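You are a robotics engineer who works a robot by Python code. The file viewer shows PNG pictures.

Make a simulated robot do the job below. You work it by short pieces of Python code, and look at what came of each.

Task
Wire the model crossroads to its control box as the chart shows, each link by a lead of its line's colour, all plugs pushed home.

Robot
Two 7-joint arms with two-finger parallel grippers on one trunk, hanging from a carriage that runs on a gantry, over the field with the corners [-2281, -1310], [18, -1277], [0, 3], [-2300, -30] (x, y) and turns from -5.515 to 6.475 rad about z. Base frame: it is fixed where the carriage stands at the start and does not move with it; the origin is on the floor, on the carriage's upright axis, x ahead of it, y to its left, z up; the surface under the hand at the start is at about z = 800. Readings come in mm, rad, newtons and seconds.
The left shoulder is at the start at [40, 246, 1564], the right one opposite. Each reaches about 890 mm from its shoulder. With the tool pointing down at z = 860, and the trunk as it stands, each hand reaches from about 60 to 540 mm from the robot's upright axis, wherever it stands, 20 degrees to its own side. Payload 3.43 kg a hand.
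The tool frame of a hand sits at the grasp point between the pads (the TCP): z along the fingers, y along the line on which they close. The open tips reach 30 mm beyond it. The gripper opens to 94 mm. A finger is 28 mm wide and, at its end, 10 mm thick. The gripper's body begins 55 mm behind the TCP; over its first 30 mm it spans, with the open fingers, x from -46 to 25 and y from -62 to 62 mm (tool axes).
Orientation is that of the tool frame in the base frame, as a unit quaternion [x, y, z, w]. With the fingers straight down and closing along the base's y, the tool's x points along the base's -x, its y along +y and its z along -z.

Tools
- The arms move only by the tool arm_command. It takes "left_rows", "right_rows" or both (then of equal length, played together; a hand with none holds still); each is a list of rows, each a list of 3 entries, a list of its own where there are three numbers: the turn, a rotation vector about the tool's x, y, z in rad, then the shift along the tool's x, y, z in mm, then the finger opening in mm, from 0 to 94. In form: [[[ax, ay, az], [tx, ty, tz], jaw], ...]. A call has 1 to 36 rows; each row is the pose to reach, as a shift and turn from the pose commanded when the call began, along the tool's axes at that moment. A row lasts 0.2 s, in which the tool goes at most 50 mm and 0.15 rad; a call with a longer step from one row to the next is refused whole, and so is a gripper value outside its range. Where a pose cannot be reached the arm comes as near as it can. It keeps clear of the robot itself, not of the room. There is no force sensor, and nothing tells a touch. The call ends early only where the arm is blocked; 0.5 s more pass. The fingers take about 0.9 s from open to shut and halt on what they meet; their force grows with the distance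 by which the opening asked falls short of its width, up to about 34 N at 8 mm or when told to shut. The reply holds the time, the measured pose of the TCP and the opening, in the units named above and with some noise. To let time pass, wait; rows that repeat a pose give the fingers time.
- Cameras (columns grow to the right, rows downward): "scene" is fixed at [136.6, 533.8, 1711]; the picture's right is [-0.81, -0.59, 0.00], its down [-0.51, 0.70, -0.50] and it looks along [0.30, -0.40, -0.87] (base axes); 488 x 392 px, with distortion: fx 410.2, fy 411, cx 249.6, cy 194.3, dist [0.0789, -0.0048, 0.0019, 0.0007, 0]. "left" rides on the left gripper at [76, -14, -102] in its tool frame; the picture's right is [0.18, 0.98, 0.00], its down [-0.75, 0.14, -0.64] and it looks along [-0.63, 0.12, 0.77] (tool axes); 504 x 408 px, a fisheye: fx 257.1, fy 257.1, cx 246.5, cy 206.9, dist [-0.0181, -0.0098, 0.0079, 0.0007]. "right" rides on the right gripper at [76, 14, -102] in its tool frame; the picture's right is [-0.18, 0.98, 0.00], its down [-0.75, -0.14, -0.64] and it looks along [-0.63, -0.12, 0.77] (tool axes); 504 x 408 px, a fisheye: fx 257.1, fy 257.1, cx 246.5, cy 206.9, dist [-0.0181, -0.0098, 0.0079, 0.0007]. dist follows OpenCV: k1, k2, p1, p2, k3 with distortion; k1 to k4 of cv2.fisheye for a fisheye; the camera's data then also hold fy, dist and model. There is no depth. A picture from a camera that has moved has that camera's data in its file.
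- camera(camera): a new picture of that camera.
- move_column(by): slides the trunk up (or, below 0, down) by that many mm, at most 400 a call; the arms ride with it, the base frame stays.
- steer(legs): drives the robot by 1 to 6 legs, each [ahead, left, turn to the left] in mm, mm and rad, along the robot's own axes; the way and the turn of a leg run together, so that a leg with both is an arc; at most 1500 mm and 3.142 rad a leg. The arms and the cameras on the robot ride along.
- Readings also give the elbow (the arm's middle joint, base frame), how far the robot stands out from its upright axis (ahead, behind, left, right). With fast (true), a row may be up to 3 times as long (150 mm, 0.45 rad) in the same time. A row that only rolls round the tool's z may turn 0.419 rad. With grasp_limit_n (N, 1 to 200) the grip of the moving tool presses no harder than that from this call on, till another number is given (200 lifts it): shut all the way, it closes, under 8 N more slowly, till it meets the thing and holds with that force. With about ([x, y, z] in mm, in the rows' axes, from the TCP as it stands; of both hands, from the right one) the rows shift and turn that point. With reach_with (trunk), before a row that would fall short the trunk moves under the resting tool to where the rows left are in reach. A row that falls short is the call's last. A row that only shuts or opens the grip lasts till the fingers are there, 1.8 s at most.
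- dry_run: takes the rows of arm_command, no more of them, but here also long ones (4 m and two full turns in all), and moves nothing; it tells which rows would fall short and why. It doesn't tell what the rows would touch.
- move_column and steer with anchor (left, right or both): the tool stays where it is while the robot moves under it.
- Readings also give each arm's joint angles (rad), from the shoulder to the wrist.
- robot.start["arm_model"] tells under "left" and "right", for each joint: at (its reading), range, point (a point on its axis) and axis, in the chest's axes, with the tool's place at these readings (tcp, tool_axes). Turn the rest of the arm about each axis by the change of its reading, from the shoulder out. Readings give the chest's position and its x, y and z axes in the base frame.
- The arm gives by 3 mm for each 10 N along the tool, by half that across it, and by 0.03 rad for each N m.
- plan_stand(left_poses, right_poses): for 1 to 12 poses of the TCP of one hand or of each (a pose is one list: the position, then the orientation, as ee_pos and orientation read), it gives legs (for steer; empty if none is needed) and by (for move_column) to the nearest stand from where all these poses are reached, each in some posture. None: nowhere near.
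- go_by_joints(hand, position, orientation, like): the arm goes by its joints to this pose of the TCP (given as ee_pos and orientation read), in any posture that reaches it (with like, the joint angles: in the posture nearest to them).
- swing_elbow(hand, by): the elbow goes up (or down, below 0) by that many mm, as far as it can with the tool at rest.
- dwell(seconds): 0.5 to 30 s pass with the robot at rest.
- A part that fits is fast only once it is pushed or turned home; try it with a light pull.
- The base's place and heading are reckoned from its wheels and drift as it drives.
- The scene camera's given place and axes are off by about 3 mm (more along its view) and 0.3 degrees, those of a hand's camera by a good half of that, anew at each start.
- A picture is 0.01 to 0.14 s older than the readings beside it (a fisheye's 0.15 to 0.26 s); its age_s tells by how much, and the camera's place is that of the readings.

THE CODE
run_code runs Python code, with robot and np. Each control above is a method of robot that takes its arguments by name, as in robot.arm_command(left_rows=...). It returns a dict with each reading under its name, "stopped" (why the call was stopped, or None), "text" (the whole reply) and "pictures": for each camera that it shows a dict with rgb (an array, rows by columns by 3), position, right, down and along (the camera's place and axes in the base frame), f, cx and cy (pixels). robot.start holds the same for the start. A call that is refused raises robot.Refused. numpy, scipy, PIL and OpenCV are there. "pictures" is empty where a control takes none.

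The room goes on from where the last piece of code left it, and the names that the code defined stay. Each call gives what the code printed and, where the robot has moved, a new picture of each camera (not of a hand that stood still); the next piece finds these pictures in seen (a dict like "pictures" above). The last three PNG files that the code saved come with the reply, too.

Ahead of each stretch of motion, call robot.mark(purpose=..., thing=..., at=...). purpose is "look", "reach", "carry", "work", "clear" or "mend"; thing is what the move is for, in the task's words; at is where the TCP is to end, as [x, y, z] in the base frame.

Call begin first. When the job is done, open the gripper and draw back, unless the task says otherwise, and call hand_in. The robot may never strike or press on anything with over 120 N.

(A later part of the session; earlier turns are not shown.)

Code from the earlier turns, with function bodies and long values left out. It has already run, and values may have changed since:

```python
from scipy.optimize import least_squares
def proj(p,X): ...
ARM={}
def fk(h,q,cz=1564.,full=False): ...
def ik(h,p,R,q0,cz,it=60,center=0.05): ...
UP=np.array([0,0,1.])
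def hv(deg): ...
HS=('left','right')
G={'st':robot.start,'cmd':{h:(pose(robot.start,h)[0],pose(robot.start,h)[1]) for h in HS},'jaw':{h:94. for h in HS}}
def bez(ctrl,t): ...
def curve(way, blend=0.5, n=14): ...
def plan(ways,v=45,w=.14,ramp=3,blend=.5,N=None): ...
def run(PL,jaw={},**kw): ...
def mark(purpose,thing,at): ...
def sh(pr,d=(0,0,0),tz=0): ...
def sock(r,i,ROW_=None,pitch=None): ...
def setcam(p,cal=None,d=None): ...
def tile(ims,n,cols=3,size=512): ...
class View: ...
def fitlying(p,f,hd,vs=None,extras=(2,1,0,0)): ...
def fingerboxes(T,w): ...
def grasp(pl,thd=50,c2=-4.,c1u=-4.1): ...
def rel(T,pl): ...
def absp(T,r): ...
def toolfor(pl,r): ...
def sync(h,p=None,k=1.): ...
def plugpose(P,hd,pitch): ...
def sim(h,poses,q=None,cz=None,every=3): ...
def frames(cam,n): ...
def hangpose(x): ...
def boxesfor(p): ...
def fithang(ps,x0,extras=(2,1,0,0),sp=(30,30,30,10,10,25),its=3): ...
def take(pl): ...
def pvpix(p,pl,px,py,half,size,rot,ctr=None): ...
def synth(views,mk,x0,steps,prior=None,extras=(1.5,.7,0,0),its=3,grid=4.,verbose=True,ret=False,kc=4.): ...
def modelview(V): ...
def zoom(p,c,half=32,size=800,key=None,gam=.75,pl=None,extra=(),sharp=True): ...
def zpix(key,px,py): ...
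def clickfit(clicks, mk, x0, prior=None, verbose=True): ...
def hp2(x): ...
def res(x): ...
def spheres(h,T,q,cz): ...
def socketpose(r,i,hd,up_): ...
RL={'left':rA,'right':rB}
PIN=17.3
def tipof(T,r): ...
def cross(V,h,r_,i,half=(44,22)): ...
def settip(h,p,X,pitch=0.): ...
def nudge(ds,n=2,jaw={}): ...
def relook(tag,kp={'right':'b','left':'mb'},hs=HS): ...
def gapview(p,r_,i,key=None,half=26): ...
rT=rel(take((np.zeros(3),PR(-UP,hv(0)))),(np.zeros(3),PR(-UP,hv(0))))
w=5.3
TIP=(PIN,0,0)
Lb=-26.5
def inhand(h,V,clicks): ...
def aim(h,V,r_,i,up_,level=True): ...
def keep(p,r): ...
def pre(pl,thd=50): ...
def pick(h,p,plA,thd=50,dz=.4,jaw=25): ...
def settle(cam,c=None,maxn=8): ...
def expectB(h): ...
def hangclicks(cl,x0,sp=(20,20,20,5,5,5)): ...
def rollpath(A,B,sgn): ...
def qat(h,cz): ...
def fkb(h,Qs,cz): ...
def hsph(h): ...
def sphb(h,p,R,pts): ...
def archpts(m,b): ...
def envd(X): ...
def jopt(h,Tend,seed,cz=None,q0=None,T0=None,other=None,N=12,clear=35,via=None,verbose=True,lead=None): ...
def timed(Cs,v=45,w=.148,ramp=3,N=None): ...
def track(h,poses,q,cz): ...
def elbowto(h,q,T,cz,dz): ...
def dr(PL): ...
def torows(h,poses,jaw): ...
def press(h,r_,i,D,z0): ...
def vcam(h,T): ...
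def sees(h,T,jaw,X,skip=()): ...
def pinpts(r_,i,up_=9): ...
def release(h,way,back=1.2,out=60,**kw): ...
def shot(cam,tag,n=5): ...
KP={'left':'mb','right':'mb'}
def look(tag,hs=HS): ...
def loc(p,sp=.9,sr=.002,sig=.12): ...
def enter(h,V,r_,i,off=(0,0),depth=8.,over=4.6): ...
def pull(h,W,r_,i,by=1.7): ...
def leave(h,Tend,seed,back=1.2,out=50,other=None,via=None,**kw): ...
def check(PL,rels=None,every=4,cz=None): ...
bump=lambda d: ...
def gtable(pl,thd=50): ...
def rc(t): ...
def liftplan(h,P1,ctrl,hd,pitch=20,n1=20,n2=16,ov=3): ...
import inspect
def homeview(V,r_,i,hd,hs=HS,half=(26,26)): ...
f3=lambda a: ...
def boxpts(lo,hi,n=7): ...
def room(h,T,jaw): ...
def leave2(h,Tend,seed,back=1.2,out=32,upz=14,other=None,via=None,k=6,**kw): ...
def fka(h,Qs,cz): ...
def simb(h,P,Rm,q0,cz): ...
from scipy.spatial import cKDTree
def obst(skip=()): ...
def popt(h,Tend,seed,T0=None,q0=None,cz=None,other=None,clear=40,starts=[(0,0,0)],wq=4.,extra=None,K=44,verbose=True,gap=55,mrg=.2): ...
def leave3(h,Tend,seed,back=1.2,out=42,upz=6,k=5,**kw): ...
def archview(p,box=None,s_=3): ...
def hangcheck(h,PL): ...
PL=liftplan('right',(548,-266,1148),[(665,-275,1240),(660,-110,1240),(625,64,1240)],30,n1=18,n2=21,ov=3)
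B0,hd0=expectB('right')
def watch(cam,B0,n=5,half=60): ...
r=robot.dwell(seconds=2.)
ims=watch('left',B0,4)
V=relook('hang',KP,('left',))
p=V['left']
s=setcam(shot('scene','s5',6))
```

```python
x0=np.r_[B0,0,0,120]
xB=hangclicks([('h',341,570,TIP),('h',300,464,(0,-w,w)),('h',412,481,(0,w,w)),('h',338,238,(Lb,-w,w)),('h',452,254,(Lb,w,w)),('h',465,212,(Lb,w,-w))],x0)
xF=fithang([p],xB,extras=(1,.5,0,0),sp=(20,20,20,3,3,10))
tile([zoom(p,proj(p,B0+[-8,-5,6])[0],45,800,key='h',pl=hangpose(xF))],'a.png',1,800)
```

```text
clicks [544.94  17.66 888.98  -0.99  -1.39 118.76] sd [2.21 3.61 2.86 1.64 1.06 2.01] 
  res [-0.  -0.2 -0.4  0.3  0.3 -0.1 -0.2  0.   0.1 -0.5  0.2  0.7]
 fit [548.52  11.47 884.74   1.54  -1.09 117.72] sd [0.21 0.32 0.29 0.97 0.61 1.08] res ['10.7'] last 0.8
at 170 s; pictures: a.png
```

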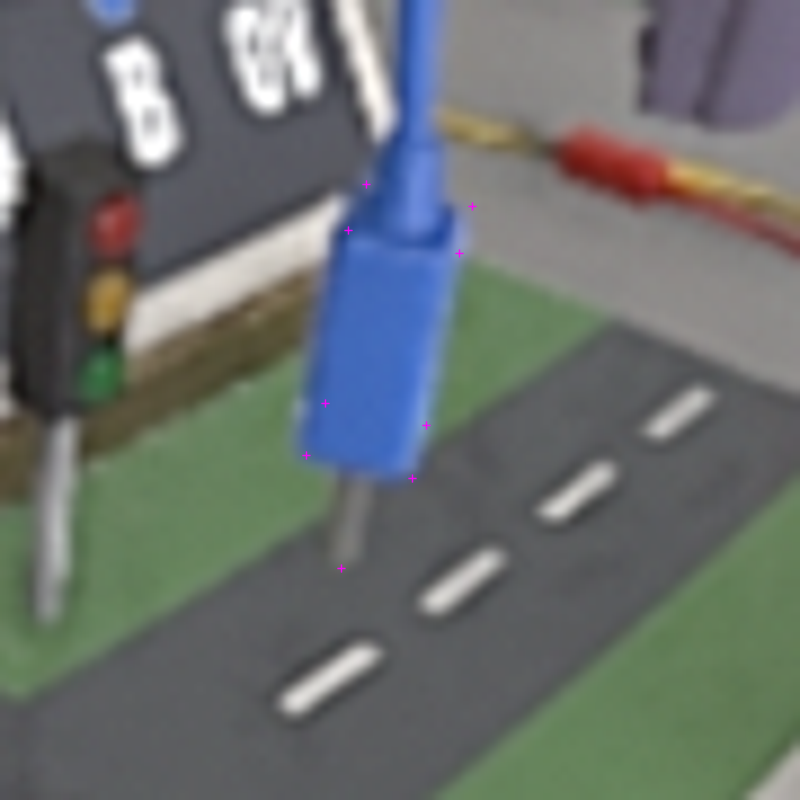

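```python
xB=np.array([543.5,15.5,888,0,-1,119.])
sync('left',p,.8)
T=take(hangpose(xB)); print(T[0])
PL=plan({'left':[T]},v=22,w=.08,ramp=2.5); check(PL)
mark('reach','blue lead\'s hanging plug',T[0])
run(PL,{'left':[44,44,42,40,38,36,34]})
ims=watch('left',xB[:3],4)
V=relook('hang3',KP,('left',)); p3=V['left']
tile(ims,'b.png',4,400)
tile([zoom(p3,proj(p3,xB[:3]+UP*6)[0],55,800,key='h3',pl=hangpose(xB))],'a.png',1,800)
```

```text
[534.7   30.25 923.87]
0  | [515.  82. 988.] [ 1.   0.8 -1.2  1.8 -0.9 -0.3  1.2]
4  | [531.  40. 936.] [ 0.9  0.6 -1.3  1.7 -0.8 -0.3  1.1]
6  | [535.  30. 924.] [ 0.9  0.6 -1.3  1.6 -0.7 -0.3  1.1]
left err 0 margin 0.58 clear [103  97  90  78  68  64  62]
rows 7 gap 118
t=172.7 stopped=None cz=1326
 left p=[534.8  28.  925.1] dp=[ 0.1  -2.25  1.23] dr=[-0.03 -0.19 -0.07] w=33.7 q=[ 0.91  0.59 -1.25  1.62 -0.76 -0.33  1.09] el=[ 281.  412. 1150.]
 right p=[ 588.1   43.  1253.4] dp=[-0.11  0.15  0.02] dr=[-0.24  0.01  0.3 ] w=10.5 q=[ 1.56  0.49 -1.41  1.92 -0.78 -0.78 -1.07] el=[ 353. -378. 1328.]
  loc left [534.17  29.61 925.1 ] d [0.02 0.8  0.21] [ 0.03  0.02 -0.05] rms 0.05 m5 m6 b8
at 173 s; pictures: scene, left, b.png, a.png
```

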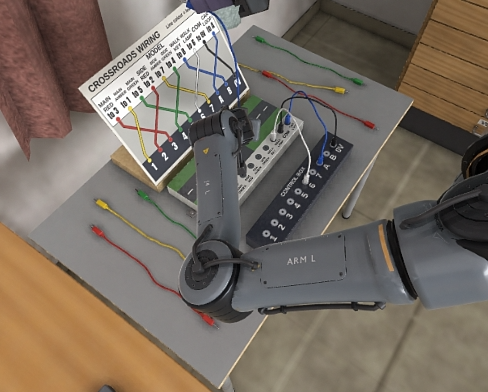

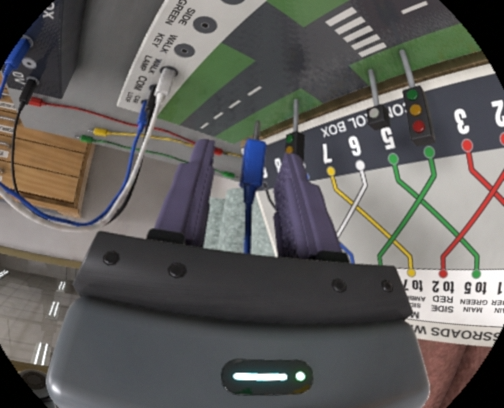

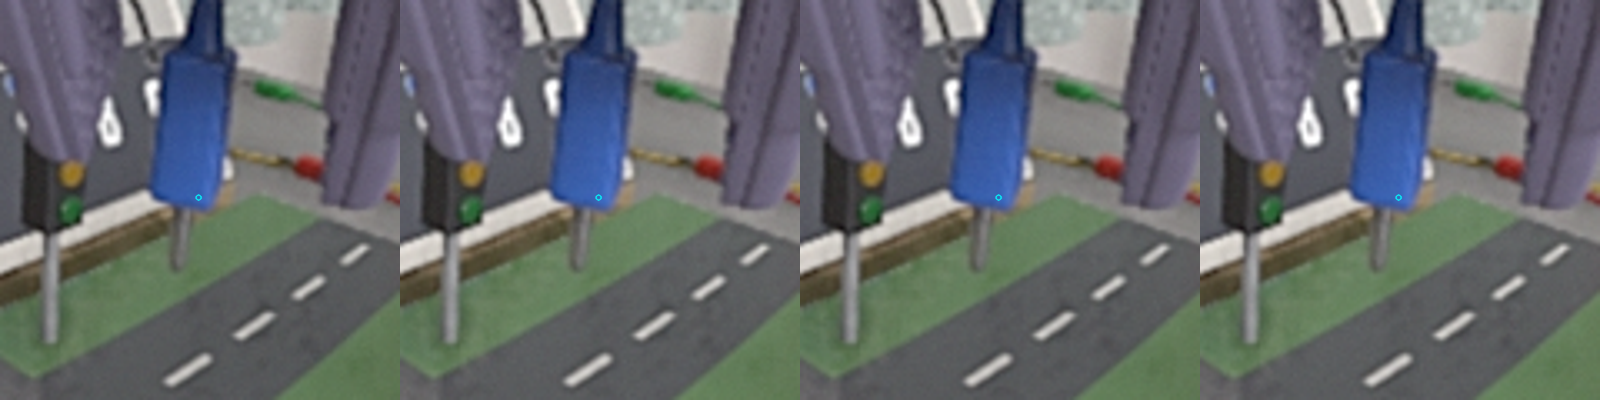

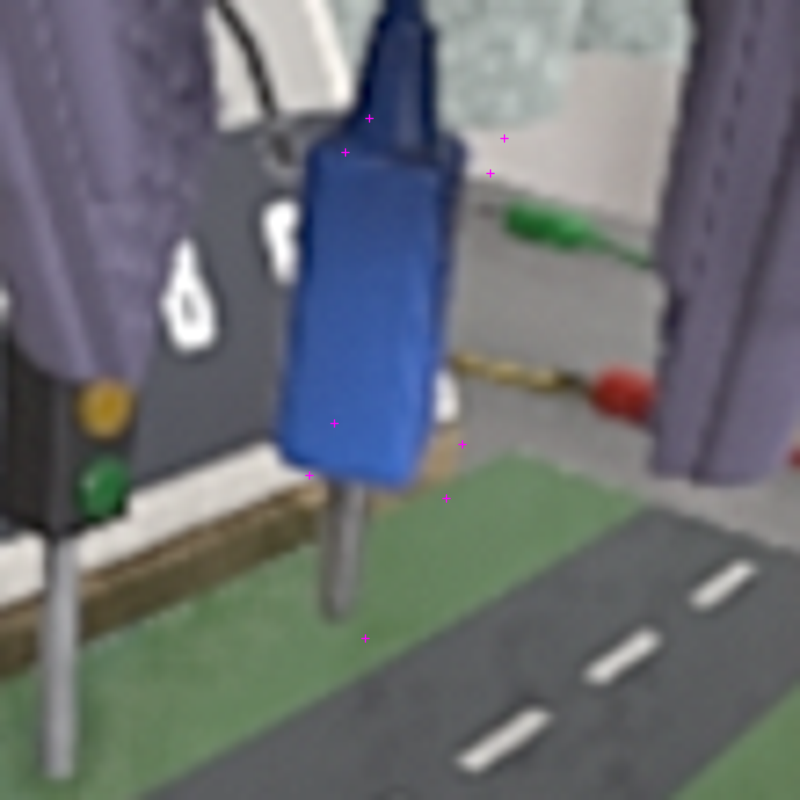

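```python
c1_=[('h',341,570,TIP),('h',300,464,(0,-w,w)),('h',412,481,(0,w,w)),('h',338,238,(Lb,-w,w)),('h',452,254,(Lb,w,w)),('h',465,212,(Lb,w,-w))]
c3_=[('h3',335,624,TIP),('h3',278,464,(0,-w,w)),('h3',408,490,(0,w,w)),('h3',309,152,(Lb,-w,w)),('h3',446,172,(Lb,w,w)),('h3',467,145,(Lb,w,-w))]
xa=hangclicks(c3_,xB); xb=hangclicks(c1_+c3_,xB); xF=fithang([p3],xa,extras=(1,.5,0,0),sp=(20,20,20,3,3,10))
for x_ in (xa,xb,xF): print(rel(p3['T'],hangpose(x_))[0])
print(rT[0])
```

```text
clicks [547.12  15.12 887.42  -0.26  -1.02 116.84] sd [0.89 1.23 0.71 1.28 0.94 1.42] 
  res [-0.  -0.4 -0.1  0.   0.2  0.3 -0.2 -0.1  0.  -0.4  0.   0.5]
 clicks [545.79  16.81 888.33  -1.15  -1.6  117.44] sd [0.48 0.69 0.46 0.78 0.6  1.35] 
  res [ 0.3  0.  -0.   0.5  0.8  0.   0.2  0.1  0.6 -0.6  0.4  0.5 -0.1 -0.5 -0.1 -0.2 -0.1  0.  -0.1  0.1 -0.3 -0.2 -0.2  1.1]
 fit [554.49   5.72 882.56  -7.8   -9.67 126.7 ] sd [0.34 0.42 0.31 0.67 0.53 1.61] res ['15.8'] last 0.7
[10.17  3.7  40.99]
[11.18  3.37 38.92]
[ 4.4   5.55 52.38]
[10.24  0.   38.43]
at 173 s; pictures: none, as the robot has not moved
```

```python
def closeon(h,p3,xB,jaws=(26,20,0)):
    T=take(hangpose(xB)); c=G['cmd'][h]; d=rel(p3['T'],hangpose(xB))[0]-rT[0]; Tc=(c[0]+p3['T'][1]@d,c[1]); print('trim',Tc[0]-c[0])
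    run({h:[bez([c,Tc],.5),Tc,Tc]},{h:list(jaws)})
    V=relook('taken',KP,(h,)); p4=V[h]; RL[h]=(rT[0].copy(),rT[1].copy()); pl=absp(p4['T'],RL[h])
    return p4,zoom(p4,proj(p4,pl[0]+UP*3)[0],50,800,key='h4',pl=pl)
p4,im=closeon('left',p3,(xa+xb)/2)
pr_=setcam(shot('right','hold')); pl=absp(pr_['T'],RL['right'])
tile([im,zoom(pr_,proj(pr_,pl[0])[0],50,800,key='g',pl=pl)],'a.png',2,800)
```

```text
trim [ 3.44  1.14 -1.39]
t=173.9 stopped=None cz=1326
 left p=[538.9  31.6 923.7] dp=[0.76 0.22 1.22] dr=[ 0.02 -0.09 -0.09] w=10.8 q=[ 0.91  0.59 -1.25  1.61 -0.76 -0.32  1.08] el=[ 281.  408. 1150.]
 right p=[ 588.1   43.1 1253.4] dp=[-0.11  0.25  0.02] dr=[-0.24  0.01  0.3 ] w=10.5 q=[ 1.56  0.49 -1.41  1.92 -0.78 -0.78 -1.07] el=[ 353. -378. 1328.]
  loc left [537.72  31.34 923.46] d [-0.79 -0.28  0.1 ] [ 0.02 -0.01 -0.07] rms 0.03 m5 m6 b8
at 174 s; pictures: scene, left, a.png
```

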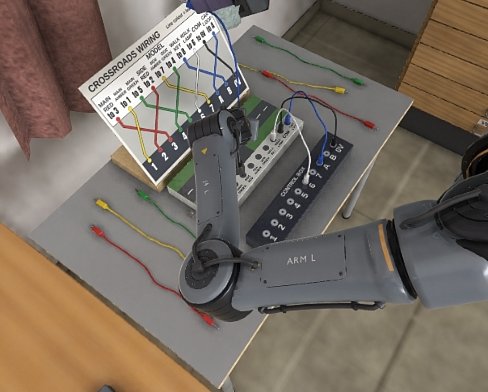

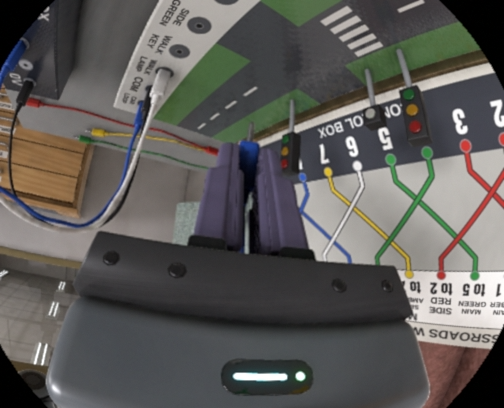

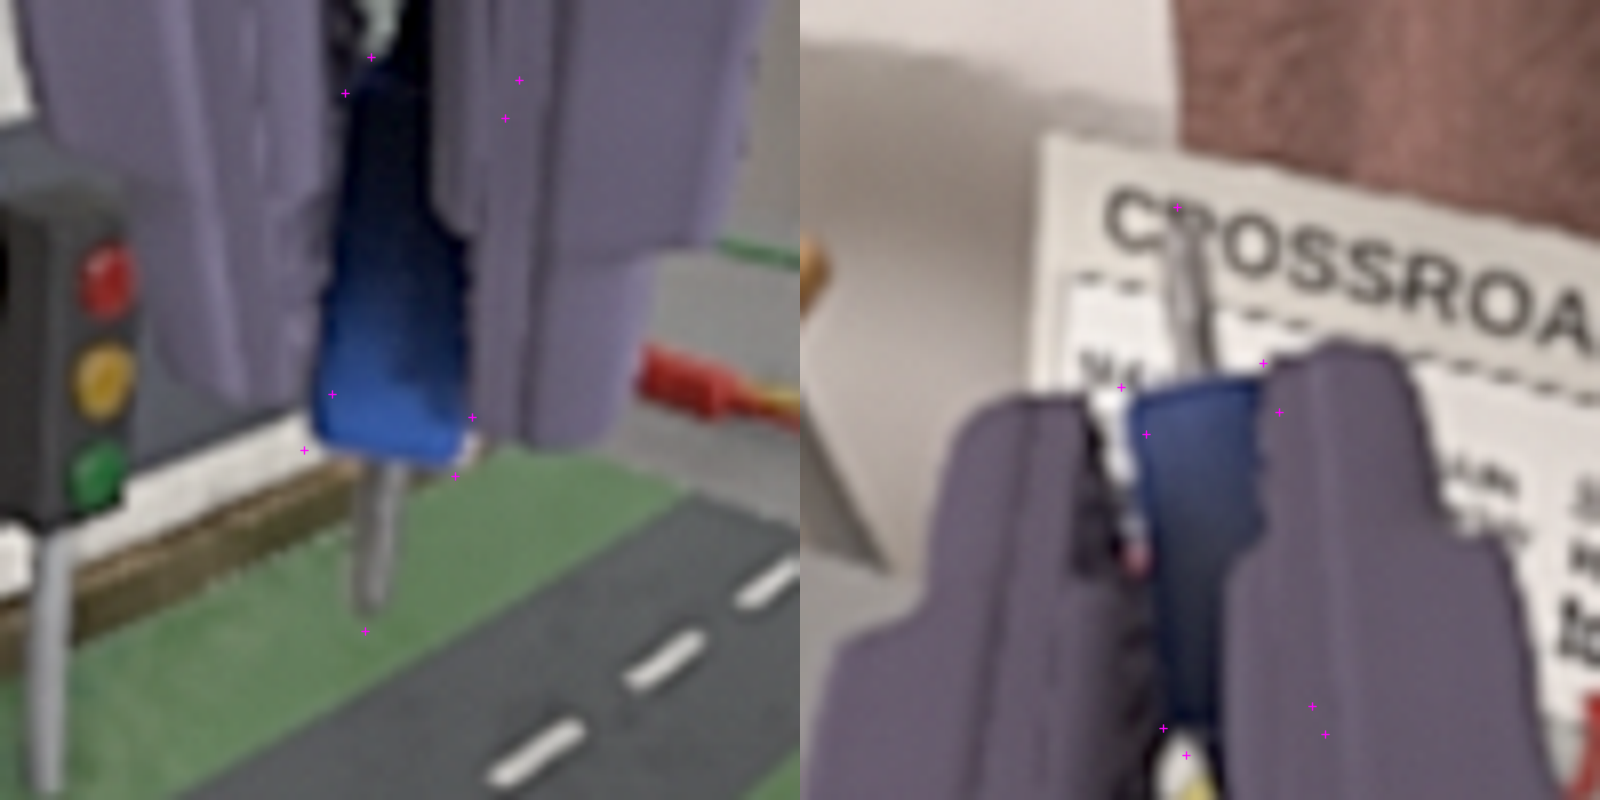

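```python
def spanextra(h,mx=295):
    o=[x for x in HS if x!=h][0]
    def f_(P,Rm,s,oth):
        e=RL[h][0]-RL[h][1][:,0]*36; E=P+Rm@e; Eo=np.array([absp(T,RL[o])[0]-absp(T,RL[o])[1][:,0]*36 for T in oth]); d=np.linalg.norm(E-Eo,axis=2)
        return np.maximum(d-np.maximum(mx,d[:,:1]+2-s*100),0)/4
    return f_
hl=toolfor(socketpose('m',6,93,PIN+9),RL['left'])
for hdd in (176,183,190,197):
    print(hdd,'right sees left pin',sees('right',toolfor(socketpose('b',8,hdd,PIN+9),RL['right']),11,pinpts('m',6)))
for hdd in (85,93,100): print(hdd,'left sees right pin',sees('left',toolfor(socketpose('m',6,hdd,PIN+9),RL['left']),11,pinpts('b',8)))
hr=toolfor(socketpose('b',8,183,PIN+9),RL['right']); cl_=G['cmd']['left']
Cl=curve([cl_,sh(bez([cl_,hl],.8),(0,12,32)),hl])
Cr=popt('right',hr,[.55,.65,-1.8,2.1,.85,-1.2,.8],other=Cl,starts=[(-80,-40,110),(-140,-100,40)],clear=40,extra=spanextra('right'),wq=2)
PL=timed({'right':Cr,'left':Cl}); check(PL,RL,every=3)
```

```text
176 right sees left pin in view True hidden [0 0 0 0] nearest lead 14 uv [325. 149.]
183 right sees left pin in view True hidden [0 0 0 0] nearest lead 5 uv [310. 153.]
190 right sees left pin in view True hidden [0 0 0 0] nearest lead 4 uv [295. 157.]
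197 right sees left pin in view True hidden [1 1 1 1] nearest lead 13 uv [280. 160.]
85 left sees right pin in view True hidden [0 0 0 0] nearest lead 21 uv [ 99. 148.]
93 left sees right pin in view True hidden [0 0 0 0] nearest lead 19 uv [ 82. 139.]
100 left sees right pin in view True hidden [0 0 0 0] nearest lead 17 uv [ 68. 131.]
start (-80, -40, 110) cost 28.8 rows 29 short 5 other 53 margin 0.02 mid [ 418.   27. 1151.] q [ 1.26  0.45 -2.54  2.18  0.57 -1.46  1.8 ]
start (-140, -100, 40) cost 12.8 rows 28 short 1 other 92 margin 0.15 mid [ 415.  -83. 1081.] q [ 0.06  0.56 -1.35  2.12  1.28 -1.    0.05]
0  | [ 587.   41. 1252.] [ 1.6  0.5 -1.4  1.9 -0.8 -0.8 -1.1] | [538.  31. 922.] [ 0.9  0.6 -1.3  1.6 -0.8 -0.3  1.1] span 309
3  | [ 555.   15. 1222.] [ 1.4  0.7 -1.4  2.1 -0.5 -0.7 -1. ] | [534.  28. 920.] [ 0.9  0.6 -1.3  1.6 -0.8 -0.3  1. ] span 279
6  | [ 516.  -11. 1184.] [ 1.2  0.8 -1.4  2.2 -0.1 -0.7 -1. ] | [529.  24. 918.] [ 0.9  0.6 -1.3  1.6 -0.8 -0.2  1. ] span 249
9  | [ 478.  -33. 1142.] [ 0.9  0.9 -1.5  2.3  0.3 -0.5 -1. ] | [525.  20. 915.] [ 0.9  0.6 -1.3  1.6 -0.8 -0.2  1. ] span 223
12  | [ 442.  -62. 1102.] [ 0.7  1.  -1.5  2.3  0.6 -0.3 -1. ] | [520.  16. 912.] [ 0.9  0.6 -1.3  1.5 -0.8 -0.2  0.9] span 209
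15  | [ 395.  -94. 1069.] [ 0.4  1.  -1.5  2.3  0.9 -0.2 -0.8] | [516.  11. 908.] [ 0.9  0.5 -1.3  1.5 -0.8 -0.1  0.9] span 216
18  | [ 338. -115. 1036.] [ 0.2  1.  -1.6  2.3  1.1 -0.  -0.6] | [511.   6. 903.] [ 1.   0.5 -1.3  1.5 -0.8 -0.1  0.9] span 237
21  | [ 292. -118.  995.] [ 0.1  0.9 -1.6  2.3  1.2 -0.1 -0.4] | [507.   0. 895.] [ 1.   0.5 -1.3  1.5 -0.8 -0.1  0.8] span 248
24  | [ 283. -114.  947.] [-0.   0.8 -1.6  2.3  1.3 -0.4 -0.2] | [504.  -6. 883.] [ 1.   0.5 -1.4  1.4 -0.8 -0.   0.8] span 229
27  | [ 308. -110.  897.] [ 0.   0.6 -1.4  2.2  1.3 -0.8 -0. ] | [502. -13. 869.] [ 0.9  0.4 -1.4  1.4 -0.8 -0.   0.7] span 187
30  | [ 328. -109.  871.] [ 0.1  0.6 -1.4  2.1  1.3 -1.   0.1] | [500. -17. 861.] [ 0.9  0.4 -1.4  1.3 -0.8 -0.   0.7] span 164
right err 0 margin 0.15 clear [262 262 242 223 203 184 163 141 121 102  86  73  63  57  57  58  65  56  48  45  42  43  42  42  39  36  32  25  19  10   8]
left err 0 margin 0.62 clear [59 59 61 62 63 63 62 61 60 59 57 55 54 52 50 48 46 44 41 39 37 35 33 32 29 24 20 15 11  8  7]
rows 31 gap 91
at 174 s; pictures: none, as the robot has not moved
```

```python
hr=toolfor(socketpose('b',8,179,PIN+9),RL['right']); hl=toolfor(socketpose('m',6,91,PIN+9),RL['left'])
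Cl=curve([cl_,sh(bez([cl_,hl],.8),(0,12,32)),hl])
Cr=popt('right',hr,[.5,.62,-1.8,2.1,.9,-1.2,.7],other=Cl,starts=[(-140,-100,40),(-120,-140,60)],clear=40,extra=spanextra('right'),wq=5)
PL=timed({'right':Cr,'left':Cl}); check(PL,RL,every=3); print(dr(PL))
```

```text
start (-140, -100, 40) cost 12.5 rows 28 short 2 other 90 margin 0.10 mid [ 390.  -72. 1077.] q [-0.02  0.47 -1.26  2.1   1.37 -0.96 -0.07]
start (-120, -140, 60) cost 12.4 rows 29 short 1 other 93 margin 0.09 mid [ 353. -101. 1050.] q [-0.01  0.47 -1.27  2.1   1.38 -0.96 -0.07]
0  | [ 587.   42. 1252.] [ 1.6  0.5 -1.4  1.9 -0.8 -0.8 -1.1] | [538.  31. 922.] [ 0.9  0.6 -1.3  1.6 -0.8 -0.3  1.1] span 309
3  | [ 558.   19. 1218.] [ 1.4  0.7 -1.4  2.1 -0.5 -0.7 -1. ] | [534.  28. 920.] [ 0.9  0.6 -1.3  1.6 -0.8 -0.3  1. ] span 275
6  | [ 517.   -9. 1180.] [ 1.2  0.9 -1.4  2.2 -0.2 -0.5 -1. ] | [530.  24. 918.] [ 0.9  0.6 -1.3  1.6 -0.8 -0.2  1. ] span 244
9  | [ 469.  -38. 1140.] [ 0.9  1.  -1.4  2.3  0.2 -0.4 -1. ] | [526.  20. 915.] [ 0.9  0.6 -1.3  1.6 -0.8 -0.2  1. ] span 224
12  | [ 417.  -66. 1099.] [ 0.6  1.1 -1.5  2.3  0.5 -0.2 -1. ] | [521.  16. 913.] [ 0.9  0.6 -1.3  1.5 -0.8 -0.2  0.9] span 219
15  | [ 367.  -94. 1060.] [ 0.4  1.1 -1.5  2.3  0.8 -0.  -0.8] | [517.  12. 909.] [ 1.   0.5 -1.3  1.5 -0.8 -0.1  0.9] span 228
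18  | [ 319. -115. 1022.] [ 0.2  1.  -1.6  2.3  1.   0.  -0.7] | [513.   8. 905.] [ 1.   0.5 -1.3  1.5 -0.8 -0.1  0.8] span 244
21  | [ 281. -121.  981.] [ 0.   0.9 -1.6  2.3  1.2 -0.1 -0.5] | [509.   2. 898.] [ 1.   0.5 -1.3  1.5 -0.9 -0.1  0.8] span 253
24  | [ 269. -116.  937.] [-0.1  0.8 -1.6  2.3  1.3 -0.3 -0.3] | [505.  -4. 888.] [ 1.   0.5 -1.4  1.4 -0.9 -0.   0.8] span 240
27  | [ 293. -111.  898.] [-0.   0.6 -1.4  2.2  1.3 -0.6 -0.2] | [503. -11. 874.] [ 1.   0.4 -1.4  1.4 -0.8 -0.   0.7] span 203
30  | [ 326. -107.  872.] [-0.   0.5 -1.3  2.1  1.4 -0.9 -0.1] | [501. -16. 862.] [ 1.   0.4 -1.4  1.3 -0.8  0.   0.7] span 166
31  | [ 328. -107.  871.] [-0.   0.5 -1.3  2.1  1.4 -1.  -0.1] | [501. -17. 861.] [ 1.   0.4 -1.4  1.3 -0.8  0.   0.7] span 164
right err 0 margin 0.09 clear [262 261 243 223 203 184 162 140 119 100  84  74  65  61  60  66  63  51  46  42  44  43  46  46  47  44  41  35  27  16   9   8]
left err 0 margin 0.61 clear [59 59 60 62 63 63 63 62 61 60 58 56 55 53 51 49 47 45 43 41 39 37 35 33 31 29 24 20 15 11  8  7]
rows 32 gap 92
every row is in reach
at 174 s; pictures: scene
```

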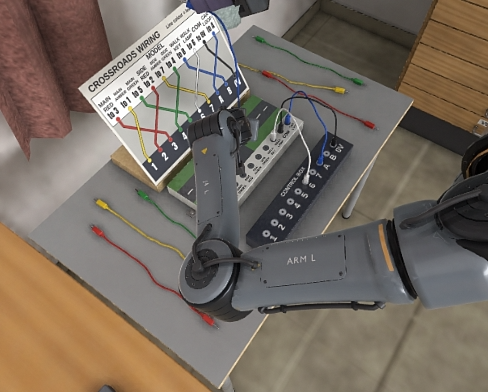

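```python
def family(h,T,q,cz,n=14,st=.12):
    q=ik(h,*T,q,cz,it=30,center=0)[0]; lo,hi=ARM[h]['rg'].T; out=[q]
    for sg in (1,-1):
        qq=q.copy(); prev=None
        for k in range(n):
            p,R,pts,axs=fk(h,qq,cz,True); J=np.r_[np.cross(axs,p-pts).T/300,axs.T]; nv=np.linalg.svd(J)[2][-1]
            nv*=np.sign(nv[0])*sg if prev is None else np.sign(nv@prev); prev=nv
            qq,e,m,el=ik(h,*T,qq+nv*st*2,cz,it=8,center=0)
            if e>1 or m<=0: break
            out=out+[qq] if sg>0 else [qq]+out
    for qq in out: print(qq.round(2),'margin %.2f'%np.minimum(qq-lo,hi-qq).min(),fk(h,qq,cz,True)[2][3].round())
family('right',hr,[.4,.55,-1.7,2.1,1.2,-1.2,.5],1326); print(); family('right',hr,[.4,.55,-1.7,2.1,1.2,-1.2,.5],1400)
```

```text
[-0.71 -0.27 -0.42  2.16  0.58 -0.63 -0.58] margin 0.13 [-148. -143. 1062.]
[-0.64 -0.13 -0.51  2.16  0.71 -0.67 -0.5 ] margin 0.27 [-137. -188. 1042.]
[-0.56  0.01 -0.61  2.15  0.83 -0.7  -0.41] margin 0.36 [-119. -231. 1026.]
[-0.47  0.13 -0.72  2.14  0.95 -0.75 -0.34] margin 0.37 [ -94. -271. 1014.]
[-0.38  0.24 -0.84  2.13  1.06 -0.8  -0.26] margin 0.38 [ -64. -305. 1007.]
[-0.27  0.34 -0.97  2.12  1.17 -0.85 -0.19] margin 0.30 [ -30. -334. 1005.]
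[-0.15  0.41 -1.11  2.11  1.27 -0.9  -0.13] margin 0.19 [   6. -357. 1006.]
[-0.02  0.47 -1.26  2.1   1.37 -0.96 -0.07] margin 0.10 [  43. -373. 1010.]
[ 0.11  0.51 -1.42  2.09  1.47 -1.01 -0.02] margin 0.00 [  79. -383. 1017.]

[-0.69 -0.36 -0.23  1.95  0.32 -0.48 -0.47] margin 0.04 [-137. -120. 1138.]
[-0.65 -0.22 -0.34  1.94  0.44 -0.51 -0.37] margin 0.18 [-136. -163. 1121.]
[-0.6  -0.08 -0.44  1.94  0.55 -0.55 -0.26] margin 0.32 [-126. -206. 1106.]
[-0.53  0.05 -0.56  1.93  0.65 -0.59 -0.16] margin 0.45 [-110. -247. 1095.]
[-0.46  0.17 -0.68  1.92  0.75 -0.64 -0.06] margin 0.57 [ -87. -284. 1087.]
[-0.37  0.28 -0.81  1.91  0.84 -0.69  0.03] margin 0.60 [ -59. -317. 1082.]
[-0.27  0.37 -0.95  1.9   0.92 -0.75  0.13] margin 0.54 [ -28. -345. 1082.]
[-0.16  0.44 -1.1   1.89  1.   -0.81  0.22] margin 0.47 [   5. -366. 1084.]
[-0.04  0.5  -1.25  1.89  1.06 -0.87  0.31] margin 0.40 [  38. -382. 1088.]
[ 0.09  0.54 -1.41  1.88  1.12 -0.93  0.4 ] margin 0.34 [  72. -394. 1095.]
[ 0.22  0.56 -1.57  1.87  1.17 -0.99  0.48] margin 0.29 [ 105. -400. 1104.]
[ 0.35  0.57 -1.74  1.86  1.21 -1.06  0.58] margin 0.25 [ 138. -402. 1114.]
[ 0.47  0.56 -1.9   1.86  1.25 -1.12  0.68] margin 0.22 [ 170. -400. 1126.]
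[ 0.6   0.54 -2.05  1.86  1.26 -1.19  0.79] margin 0.21 [ 200. -395. 1139.]
[ 0.71  0.5  -2.19  1.86  1.25 -1.25  0.92] margin 0.22 [ 229. -387. 1155.]
[ 0.82  0.47 -2.31  1.87  1.2  -1.3   1.07] margin 0.25 [ 254. -378. 1170.]
[ 0.9   0.44 -2.4   1.88  1.11 -1.35  1.24] margin 0.16 [ 273. -371. 1186.]
[ 0.97  0.42 -2.46  1.9   0.98 -1.38  1.41] margin 0.11 [ 288. -366. 1200.]
[ 1.02  0.41 -2.49  1.91  0.83 -1.39  1.59] margin 0.08 [ 299. -363. 1212.]
[ 1.06  0.4  -2.5   1.93  0.67 -1.41  1.76] margin 0.07 [ 307. -361. 1222.]
[ 1.09  0.39 -2.49  1.94  0.5  -1.41  1.92] margin 0.07 [ 313. -359. 1231.]
[ 1.12  0.39 -2.48  1.95  0.32 -1.42  2.08] margin 0.08 [ 318. -357. 1237.]
[ 1.14  0.38 -2.46  1.95  0.15 -1.42  2.24] margin 0.10 [ 321. -354. 1242.]
[ 1.15  0.37 -2.44  1.95 -0.03 -1.42  2.4 ] margin 0.13 [ 325. -351. 1246.]
[ 1.15  0.36 -2.42  1.95 -0.21 -1.42  2.56] margin 0.15 [ 327. -346. 1247.]
[ 1.16  0.34 -2.39  1.95 -0.38 -1.42  2.72] margin 0.17 [ 330. -339. 1248.]
at 174 s; pictures: none, as the robot has not moved
```

```python
src=inspect.getsource(popt).replace("q1=ik(h,*Tend,seed,cz,it=30,center=.02)[0]","q1=ik(h,*Tend,seed,cz,it=30,center=0)[0]"); exec(src)
Cr=popt('right',hr,[-.27,.34,-.97,2.12,1.17,-.85,-.19],other=Cl,starts=[(-140,-100,40),(-120,-140,60)],clear=40,extra=spanextra('right'),wq=4,mrg=.22)
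PL=timed({'right':Cr,'left':Cl}); check(PL,RL,every=3); print(dr(PL))
```

```text
start (-140, -100, 40) cost 13.3 rows 29 short 1 other 53 margin 0.21 mid [ 384.    3. 1102.] q [-0.18  0.39 -1.08  2.11  1.24 -0.89 -0.15]
start (-120, -140, 60) cost 13.3 rows 29 short 1 other 55 margin 0.21 mid [ 385.    1. 1102.] q [-0.18  0.4  -1.08  2.11  1.24 -0.89 -0.14]
0  | [ 587.   43. 1253.] [ 1.6  0.5 -1.4  1.9 -0.8 -0.8 -1.1] | [538.  31. 922.] [ 0.9  0.6 -1.3  1.6 -0.8 -0.3  1.1] span 310
3  | [ 558.   49. 1239.] [ 1.4  0.6 -1.3  2.  -0.7 -0.6 -0.9] | [534.  28. 920.] [ 0.9  0.6 -1.3  1.6 -0.8 -0.3  1. ] span 299
6  | [ 520.   45. 1225.] [ 1.3  0.7 -1.3  2.1 -0.5 -0.5 -0.7] | [530.  24. 918.] [ 0.9  0.6 -1.3  1.6 -0.8 -0.2  1. ] span 295
9  | [ 477.   35. 1201.] [ 1.   0.8 -1.2  2.2 -0.2 -0.4 -0.6] | [526.  20. 915.] [ 0.9  0.6 -1.3  1.6 -0.8 -0.2  1. ] span 288
12  | [ 434.   21. 1160.] [ 0.7  0.8 -1.3  2.3  0.2 -0.3 -0.7] | [521.  16. 913.] [ 0.9  0.6 -1.3  1.5 -0.8 -0.2  0.9] span 270
15  | [ 389.    3. 1106.] [ 0.4  0.8 -1.3  2.3  0.6 -0.2 -0.8] | [517.  12. 909.] [ 1.   0.5 -1.3  1.5 -0.8 -0.1  0.9] span 248
18  | [ 339.  -24. 1054.] [ 0.1  0.7 -1.4  2.3  0.8 -0.1 -0.7] | [513.   8. 905.] [ 1.   0.5 -1.3  1.5 -0.8 -0.1  0.8] span 237
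21  | [ 292.  -59. 1007.] [-0.1  0.7 -1.4  2.3  1.1 -0.1 -0.6] | [509.   2. 898.] [ 1.   0.5 -1.3  1.5 -0.9 -0.1  0.8] span 242
24  | [269. -92. 961.] [-0.3  0.6 -1.4  2.3  1.2 -0.2 -0.5] | [505.  -4. 888.] [ 1.   0.5 -1.4  1.4 -0.9 -0.   0.8] span 241
27  | [ 290. -107.  913.] [-0.3  0.5 -1.2  2.2  1.3 -0.5 -0.3] | [503. -11. 874.] [ 1.   0.4 -1.4  1.4 -0.8 -0.   0.7] span 208
30  | [ 326. -107.  873.] [-0.2  0.4 -1.1  2.1  1.3 -0.9 -0.1] | [501. -16. 862.] [ 1.   0.4 -1.4  1.3 -0.8  0.   0.7] span 166
31  | [ 328. -107.  871.] [-0.2  0.4 -1.1  2.1  1.2 -0.9 -0.1] | [501. -17. 861.] [ 1.   0.4 -1.4  1.3 -0.8  0.   0.7] span 164
right err 0 margin 0.20 clear [262 264 258 247 235 222 209 195 179 163 147 131 117 104  81  62  52  57  67  55  49  53  43  42  42  43  40  37  27  20  10   8]
left err 0 margin 0.61 clear [59 59 60 62 63 63 63 62 61 60 58 56 55 53 51 49 47 45 43 41 39 37 35 33 31 29 24 20 15 11  8  7]
rows 32 gap 54
every row is in reach
at 174 s; pictures: scene
```

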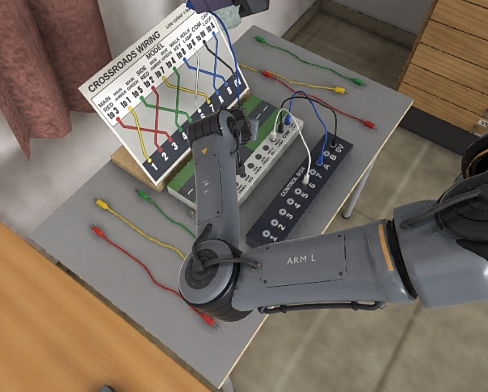

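```python
mark('carry','blue lead to WALK KEY and socket B',hr[0])
run(PL)
V=relook('hover',KP)
tile(cross(V,'left','m',6)+cross(V,'right','b',8,half=(44,28)),'a.png',2,800)
```

```text
t=180.6 stopped=None cz=1325
 left p=[501.7 -16.2 860.9] dp=[ 0.8   0.6  -0.34] dr=[ 0.24 -0.25 -0.04] w=10.8 q=[ 0.96  0.41 -1.41  1.31 -0.83  0.02  0.68] el=[ 306.  352. 1147.]
 right p=[ 326.6 -109.   870.8] dp=[-0.91 -1.87  0.12] dr=[-0.18  0.12  0.04] w=10.5 q=[-0.21  0.38 -1.04  2.12  1.22 -0.88 -0.17] el=[ -15. -349. 1007.]
  loc left [501.01 -16.44 860.55] d [-0.23 -0.02 -0.34] [ 0.    0.06 -0.04] rms 0.09 m4 m5 m6 b6 b8 
  loc right [ 324.75 -108.39  872.09] d [-2.31  0.7   1.59] [-0.07  0.03  0.3 ] rms 0.10 b2 b3 b4 b6 b8 
left tip-hole [0.36 0.5  7.77] axis [ 0.01  0.   -1.  ]
right tip-hole [-2.86 -1.2   9.86] axis [-0. -0. -1.]
at 181 s; pictures: scene, right, left, a.png
```

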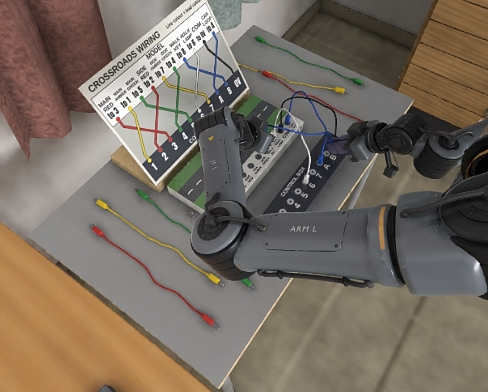

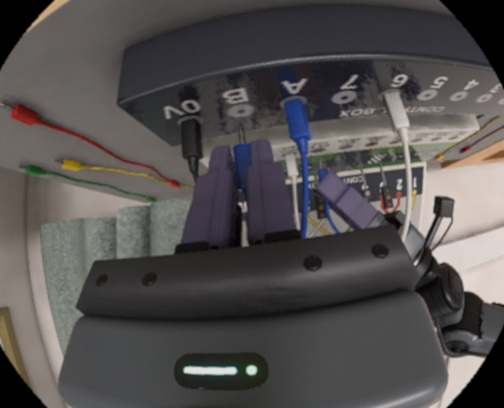

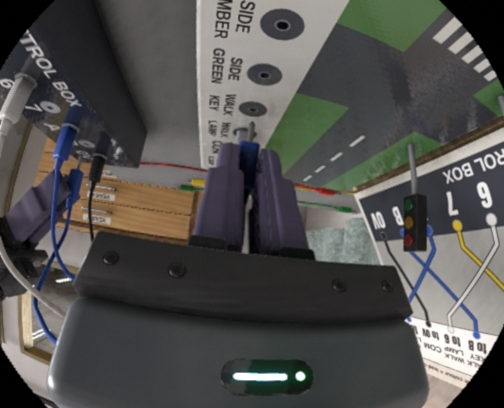

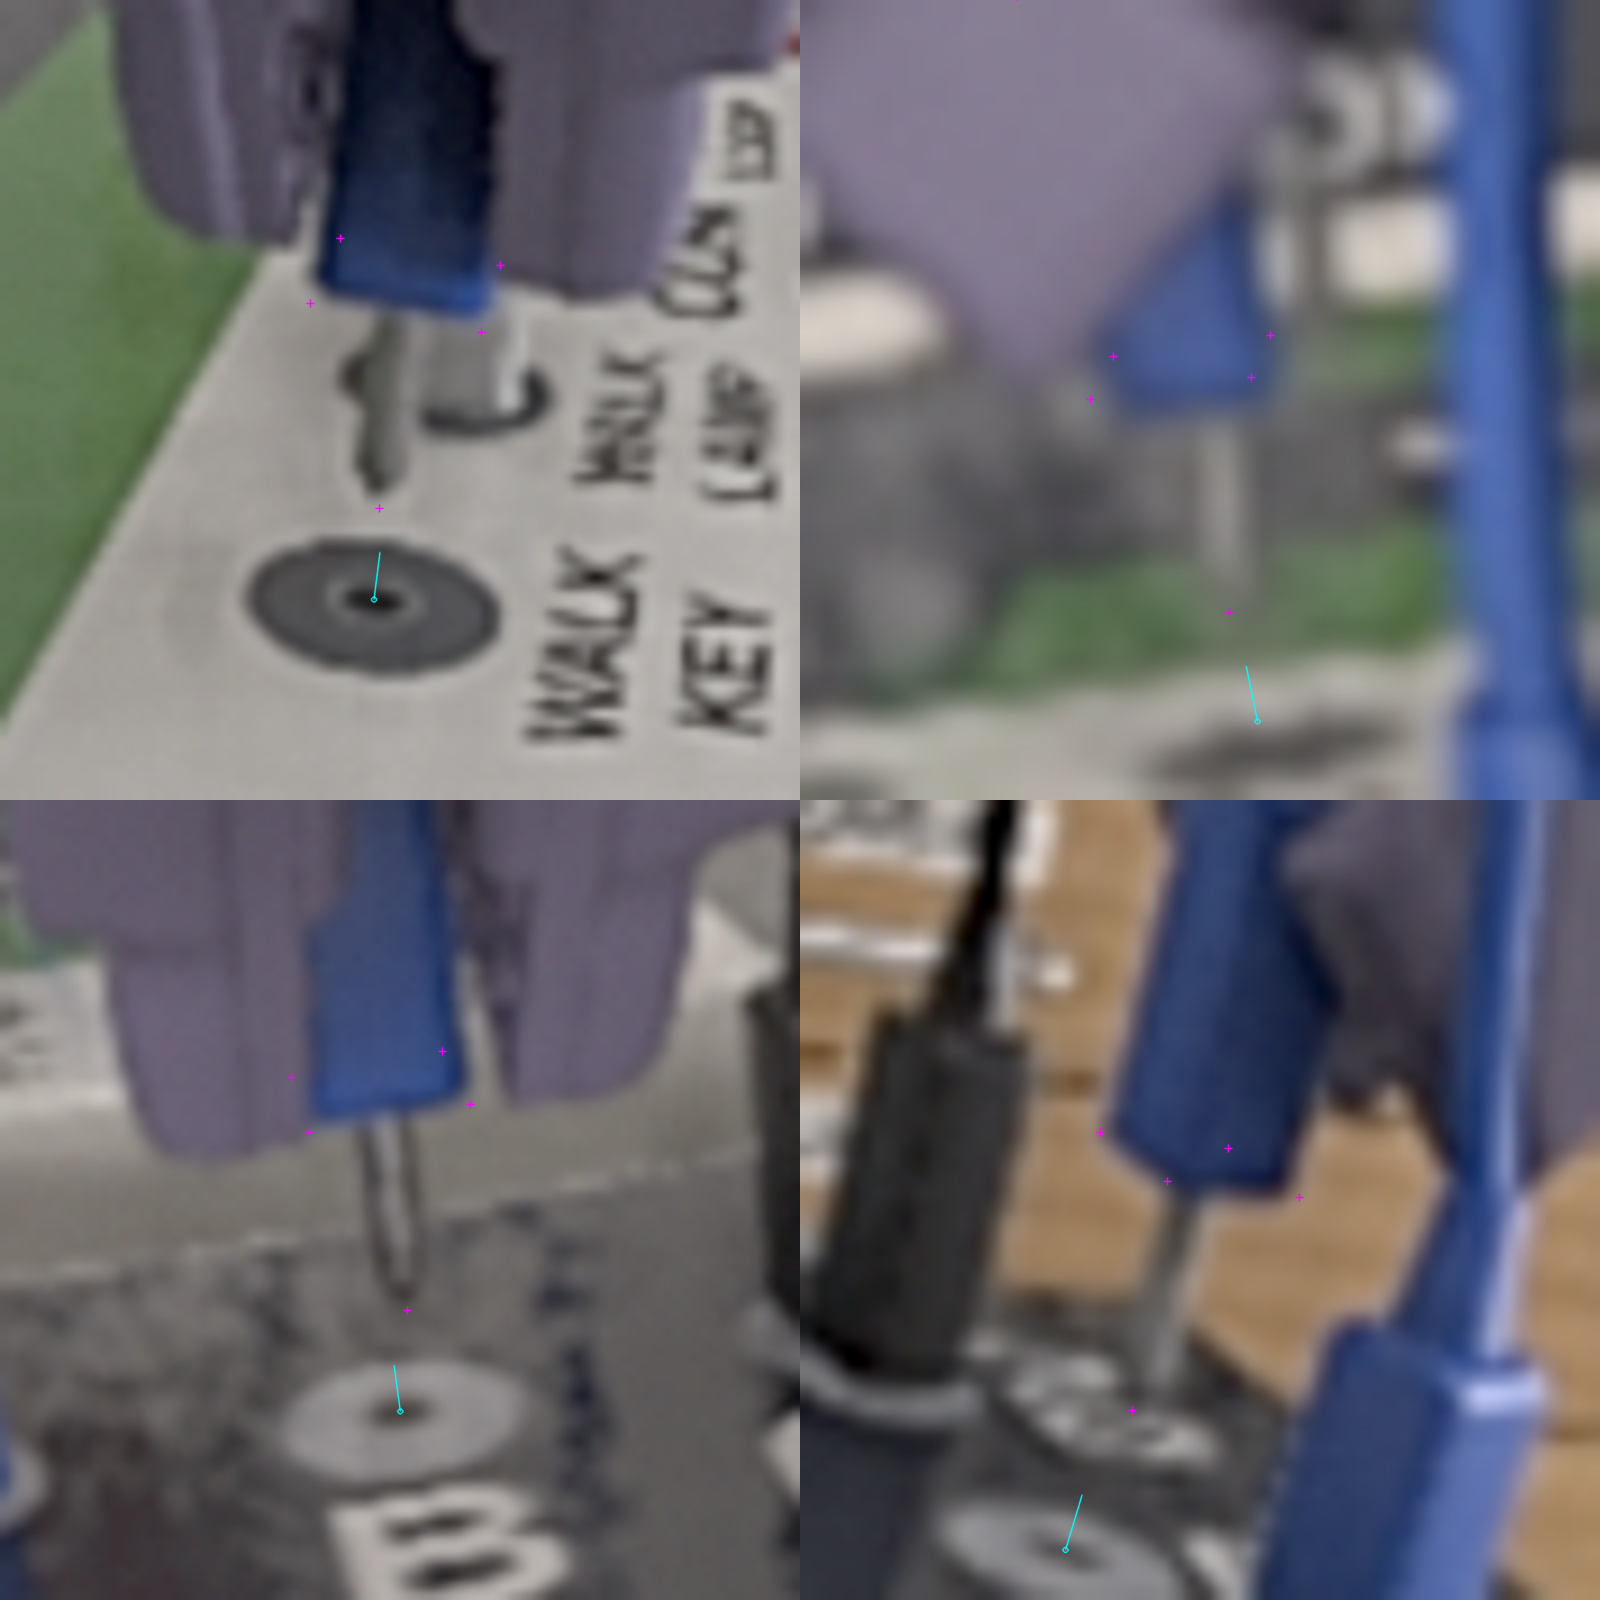

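```python
def addring(V,key,k,px,py):
    p,uv=zpix(key,px,py); p['rings'][k]=uv
    ks=list(p['rings']); X=[sock(*k_) for k_ in ks]; U_=np.array([p['rings'][k_] for k_ in ks]); sg=np.array([.25 if k_==k else .12 for k_ in ks])[:,None]
    def res(d): setcam(p,d=d); return np.r_[((proj(p,X)-U_)/sg).ravel(),d[:3]/1.3,d[3:]/.004]
    p['d']=least_squares(res,p['d'],x_scale=[1,1,1,.003,.003,.003]).x; setcam(p); print('d',p['d'][:3],np.degrees(p['d'][3:]),np.linalg.norm(proj(p,X)-U_,axis=1).round(2))
addring(V,('left','right'),('m',6),1278,749)
inhand('left',V,[('left',379,498,TIP),('left',314,292,(0,-w,w)),('left',485,319,(0,w,w)),('right',1240,622,TIP),('right',1113,425,(0,w,w)),('right',1273,402,(0,w,-w)),('right',1224,500,(8,0,0))])
inhand('right',V,[('right',404,1304,TIP),('right',316,1122,(0,-w,w)),('right',468,1097,(0,w,w)),('left',1104,1137,(0,w,-w)),('left',1178,1192,(0,-w,-w)),('left',1291,1200,(0,-w,w)),('left',1143,1412,TIP),('left',1168,1310,(9.5,0,0))])
Tl=aim('left',V,'m',6,3,level=False); Tr=aim('right',V,'b',8,3,level=False)
```

```text
d [-2.34  0.51  1.09] [ 0.02 -0.48  0.5 ] [0.09 0.06 0.14 0.06 0.06 0.57]
 clicks [-0.82 -0.06  0.43 -0.28 -1.25 -0.4 ] sd [0.18 0.23 0.32 1.64 1.48 0.77] 
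  res [-0.  -0.5 -0.4  0.   0.4 -0.2 -0.3 -0.2 -0.1  0.9  0.1  0.6  0.1  0.4]
left front [ 9.41 -0.06 38.85] tip [20.82  0.06 51.86] angle 41.2
 clicks [ 0.02  0.15 -0.4  -2.81 -2.21 -0.35] sd [0.2  0.21 0.25 2.26 1.35 0.76] 
  res [-0.2 -0.9  0.3 -0.4  0.1 -0.1  0.2 -0.   0.3  0.6 -0.5  0.6  0.3  0.1  0.1  0.6]
right front [ 4.03  0.15 43.91] tip [16.24  0.24 56.17] angle 44.9
left move [-0.44  0.03 -4.97] [0. 0. 0.]
right move [ 3.37  0.97 -6.88] [0. 0. 0.]
at 181 s; pictures: none, as the robot has not moved
```

```python
Tr=aim('right',V,'b',8,3,level=True)
mark('work','blue plugs into WALK KEY and socket B',Tr[0]-UP*20)
run(plan({'left':[Tl],'right':[Tr]},v=6,w=.03,ramp=1.5))
V=relook('near',KP)
tile(cross(V,'left','m',6)+cross(V,'right','b',8,half=(44,28)),'a.png',2,800)
```

```text
right move [ 1.74  1.15 -7.75] [-0.2  -1.81  0.  ]
t=181.6 stopped=None cz=1325
 left p=[502.  -18.5 855.7] dp=[ 1.53 -1.73 -0.56] dr=[ 0.16 -0.33 -0.02] w=10.8 q=[ 0.96  0.4  -1.41  1.3  -0.82  0.02  0.67] el=[ 309.  351. 1143.]
 right p=[ 330.  -107.9  864.4] dp=[ 0.75 -1.91  1.46] dr=[ 0.04 -0.18 -0.06] w=10.5 q=[-0.22  0.39 -1.05  2.09  1.18 -0.82 -0.09] el=[ -12. -351. 1007.]
  loc left [500.54 -16.54 855.3 ] d [-0.86  0.98 -0.04] [ 0.04 -0.07 -0.08] rms 0.05 m4 m5 m6 b6 
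  loc right [ 327.58 -107.26  862.23] d [-1.48  0.14 -1.01] [-0.08 -0.18 -0.04] rms 0.13 m4 b3 b4 b6 
left tip-hole [-0.07 -0.1   2.71] axis [ 0.01  0.03 -1.  ]
right tip-hole [ 1.04 -0.03  1.35] axis [-0.  0. -1.]
at 182 s; pictures: scene, right, left, a.png
```

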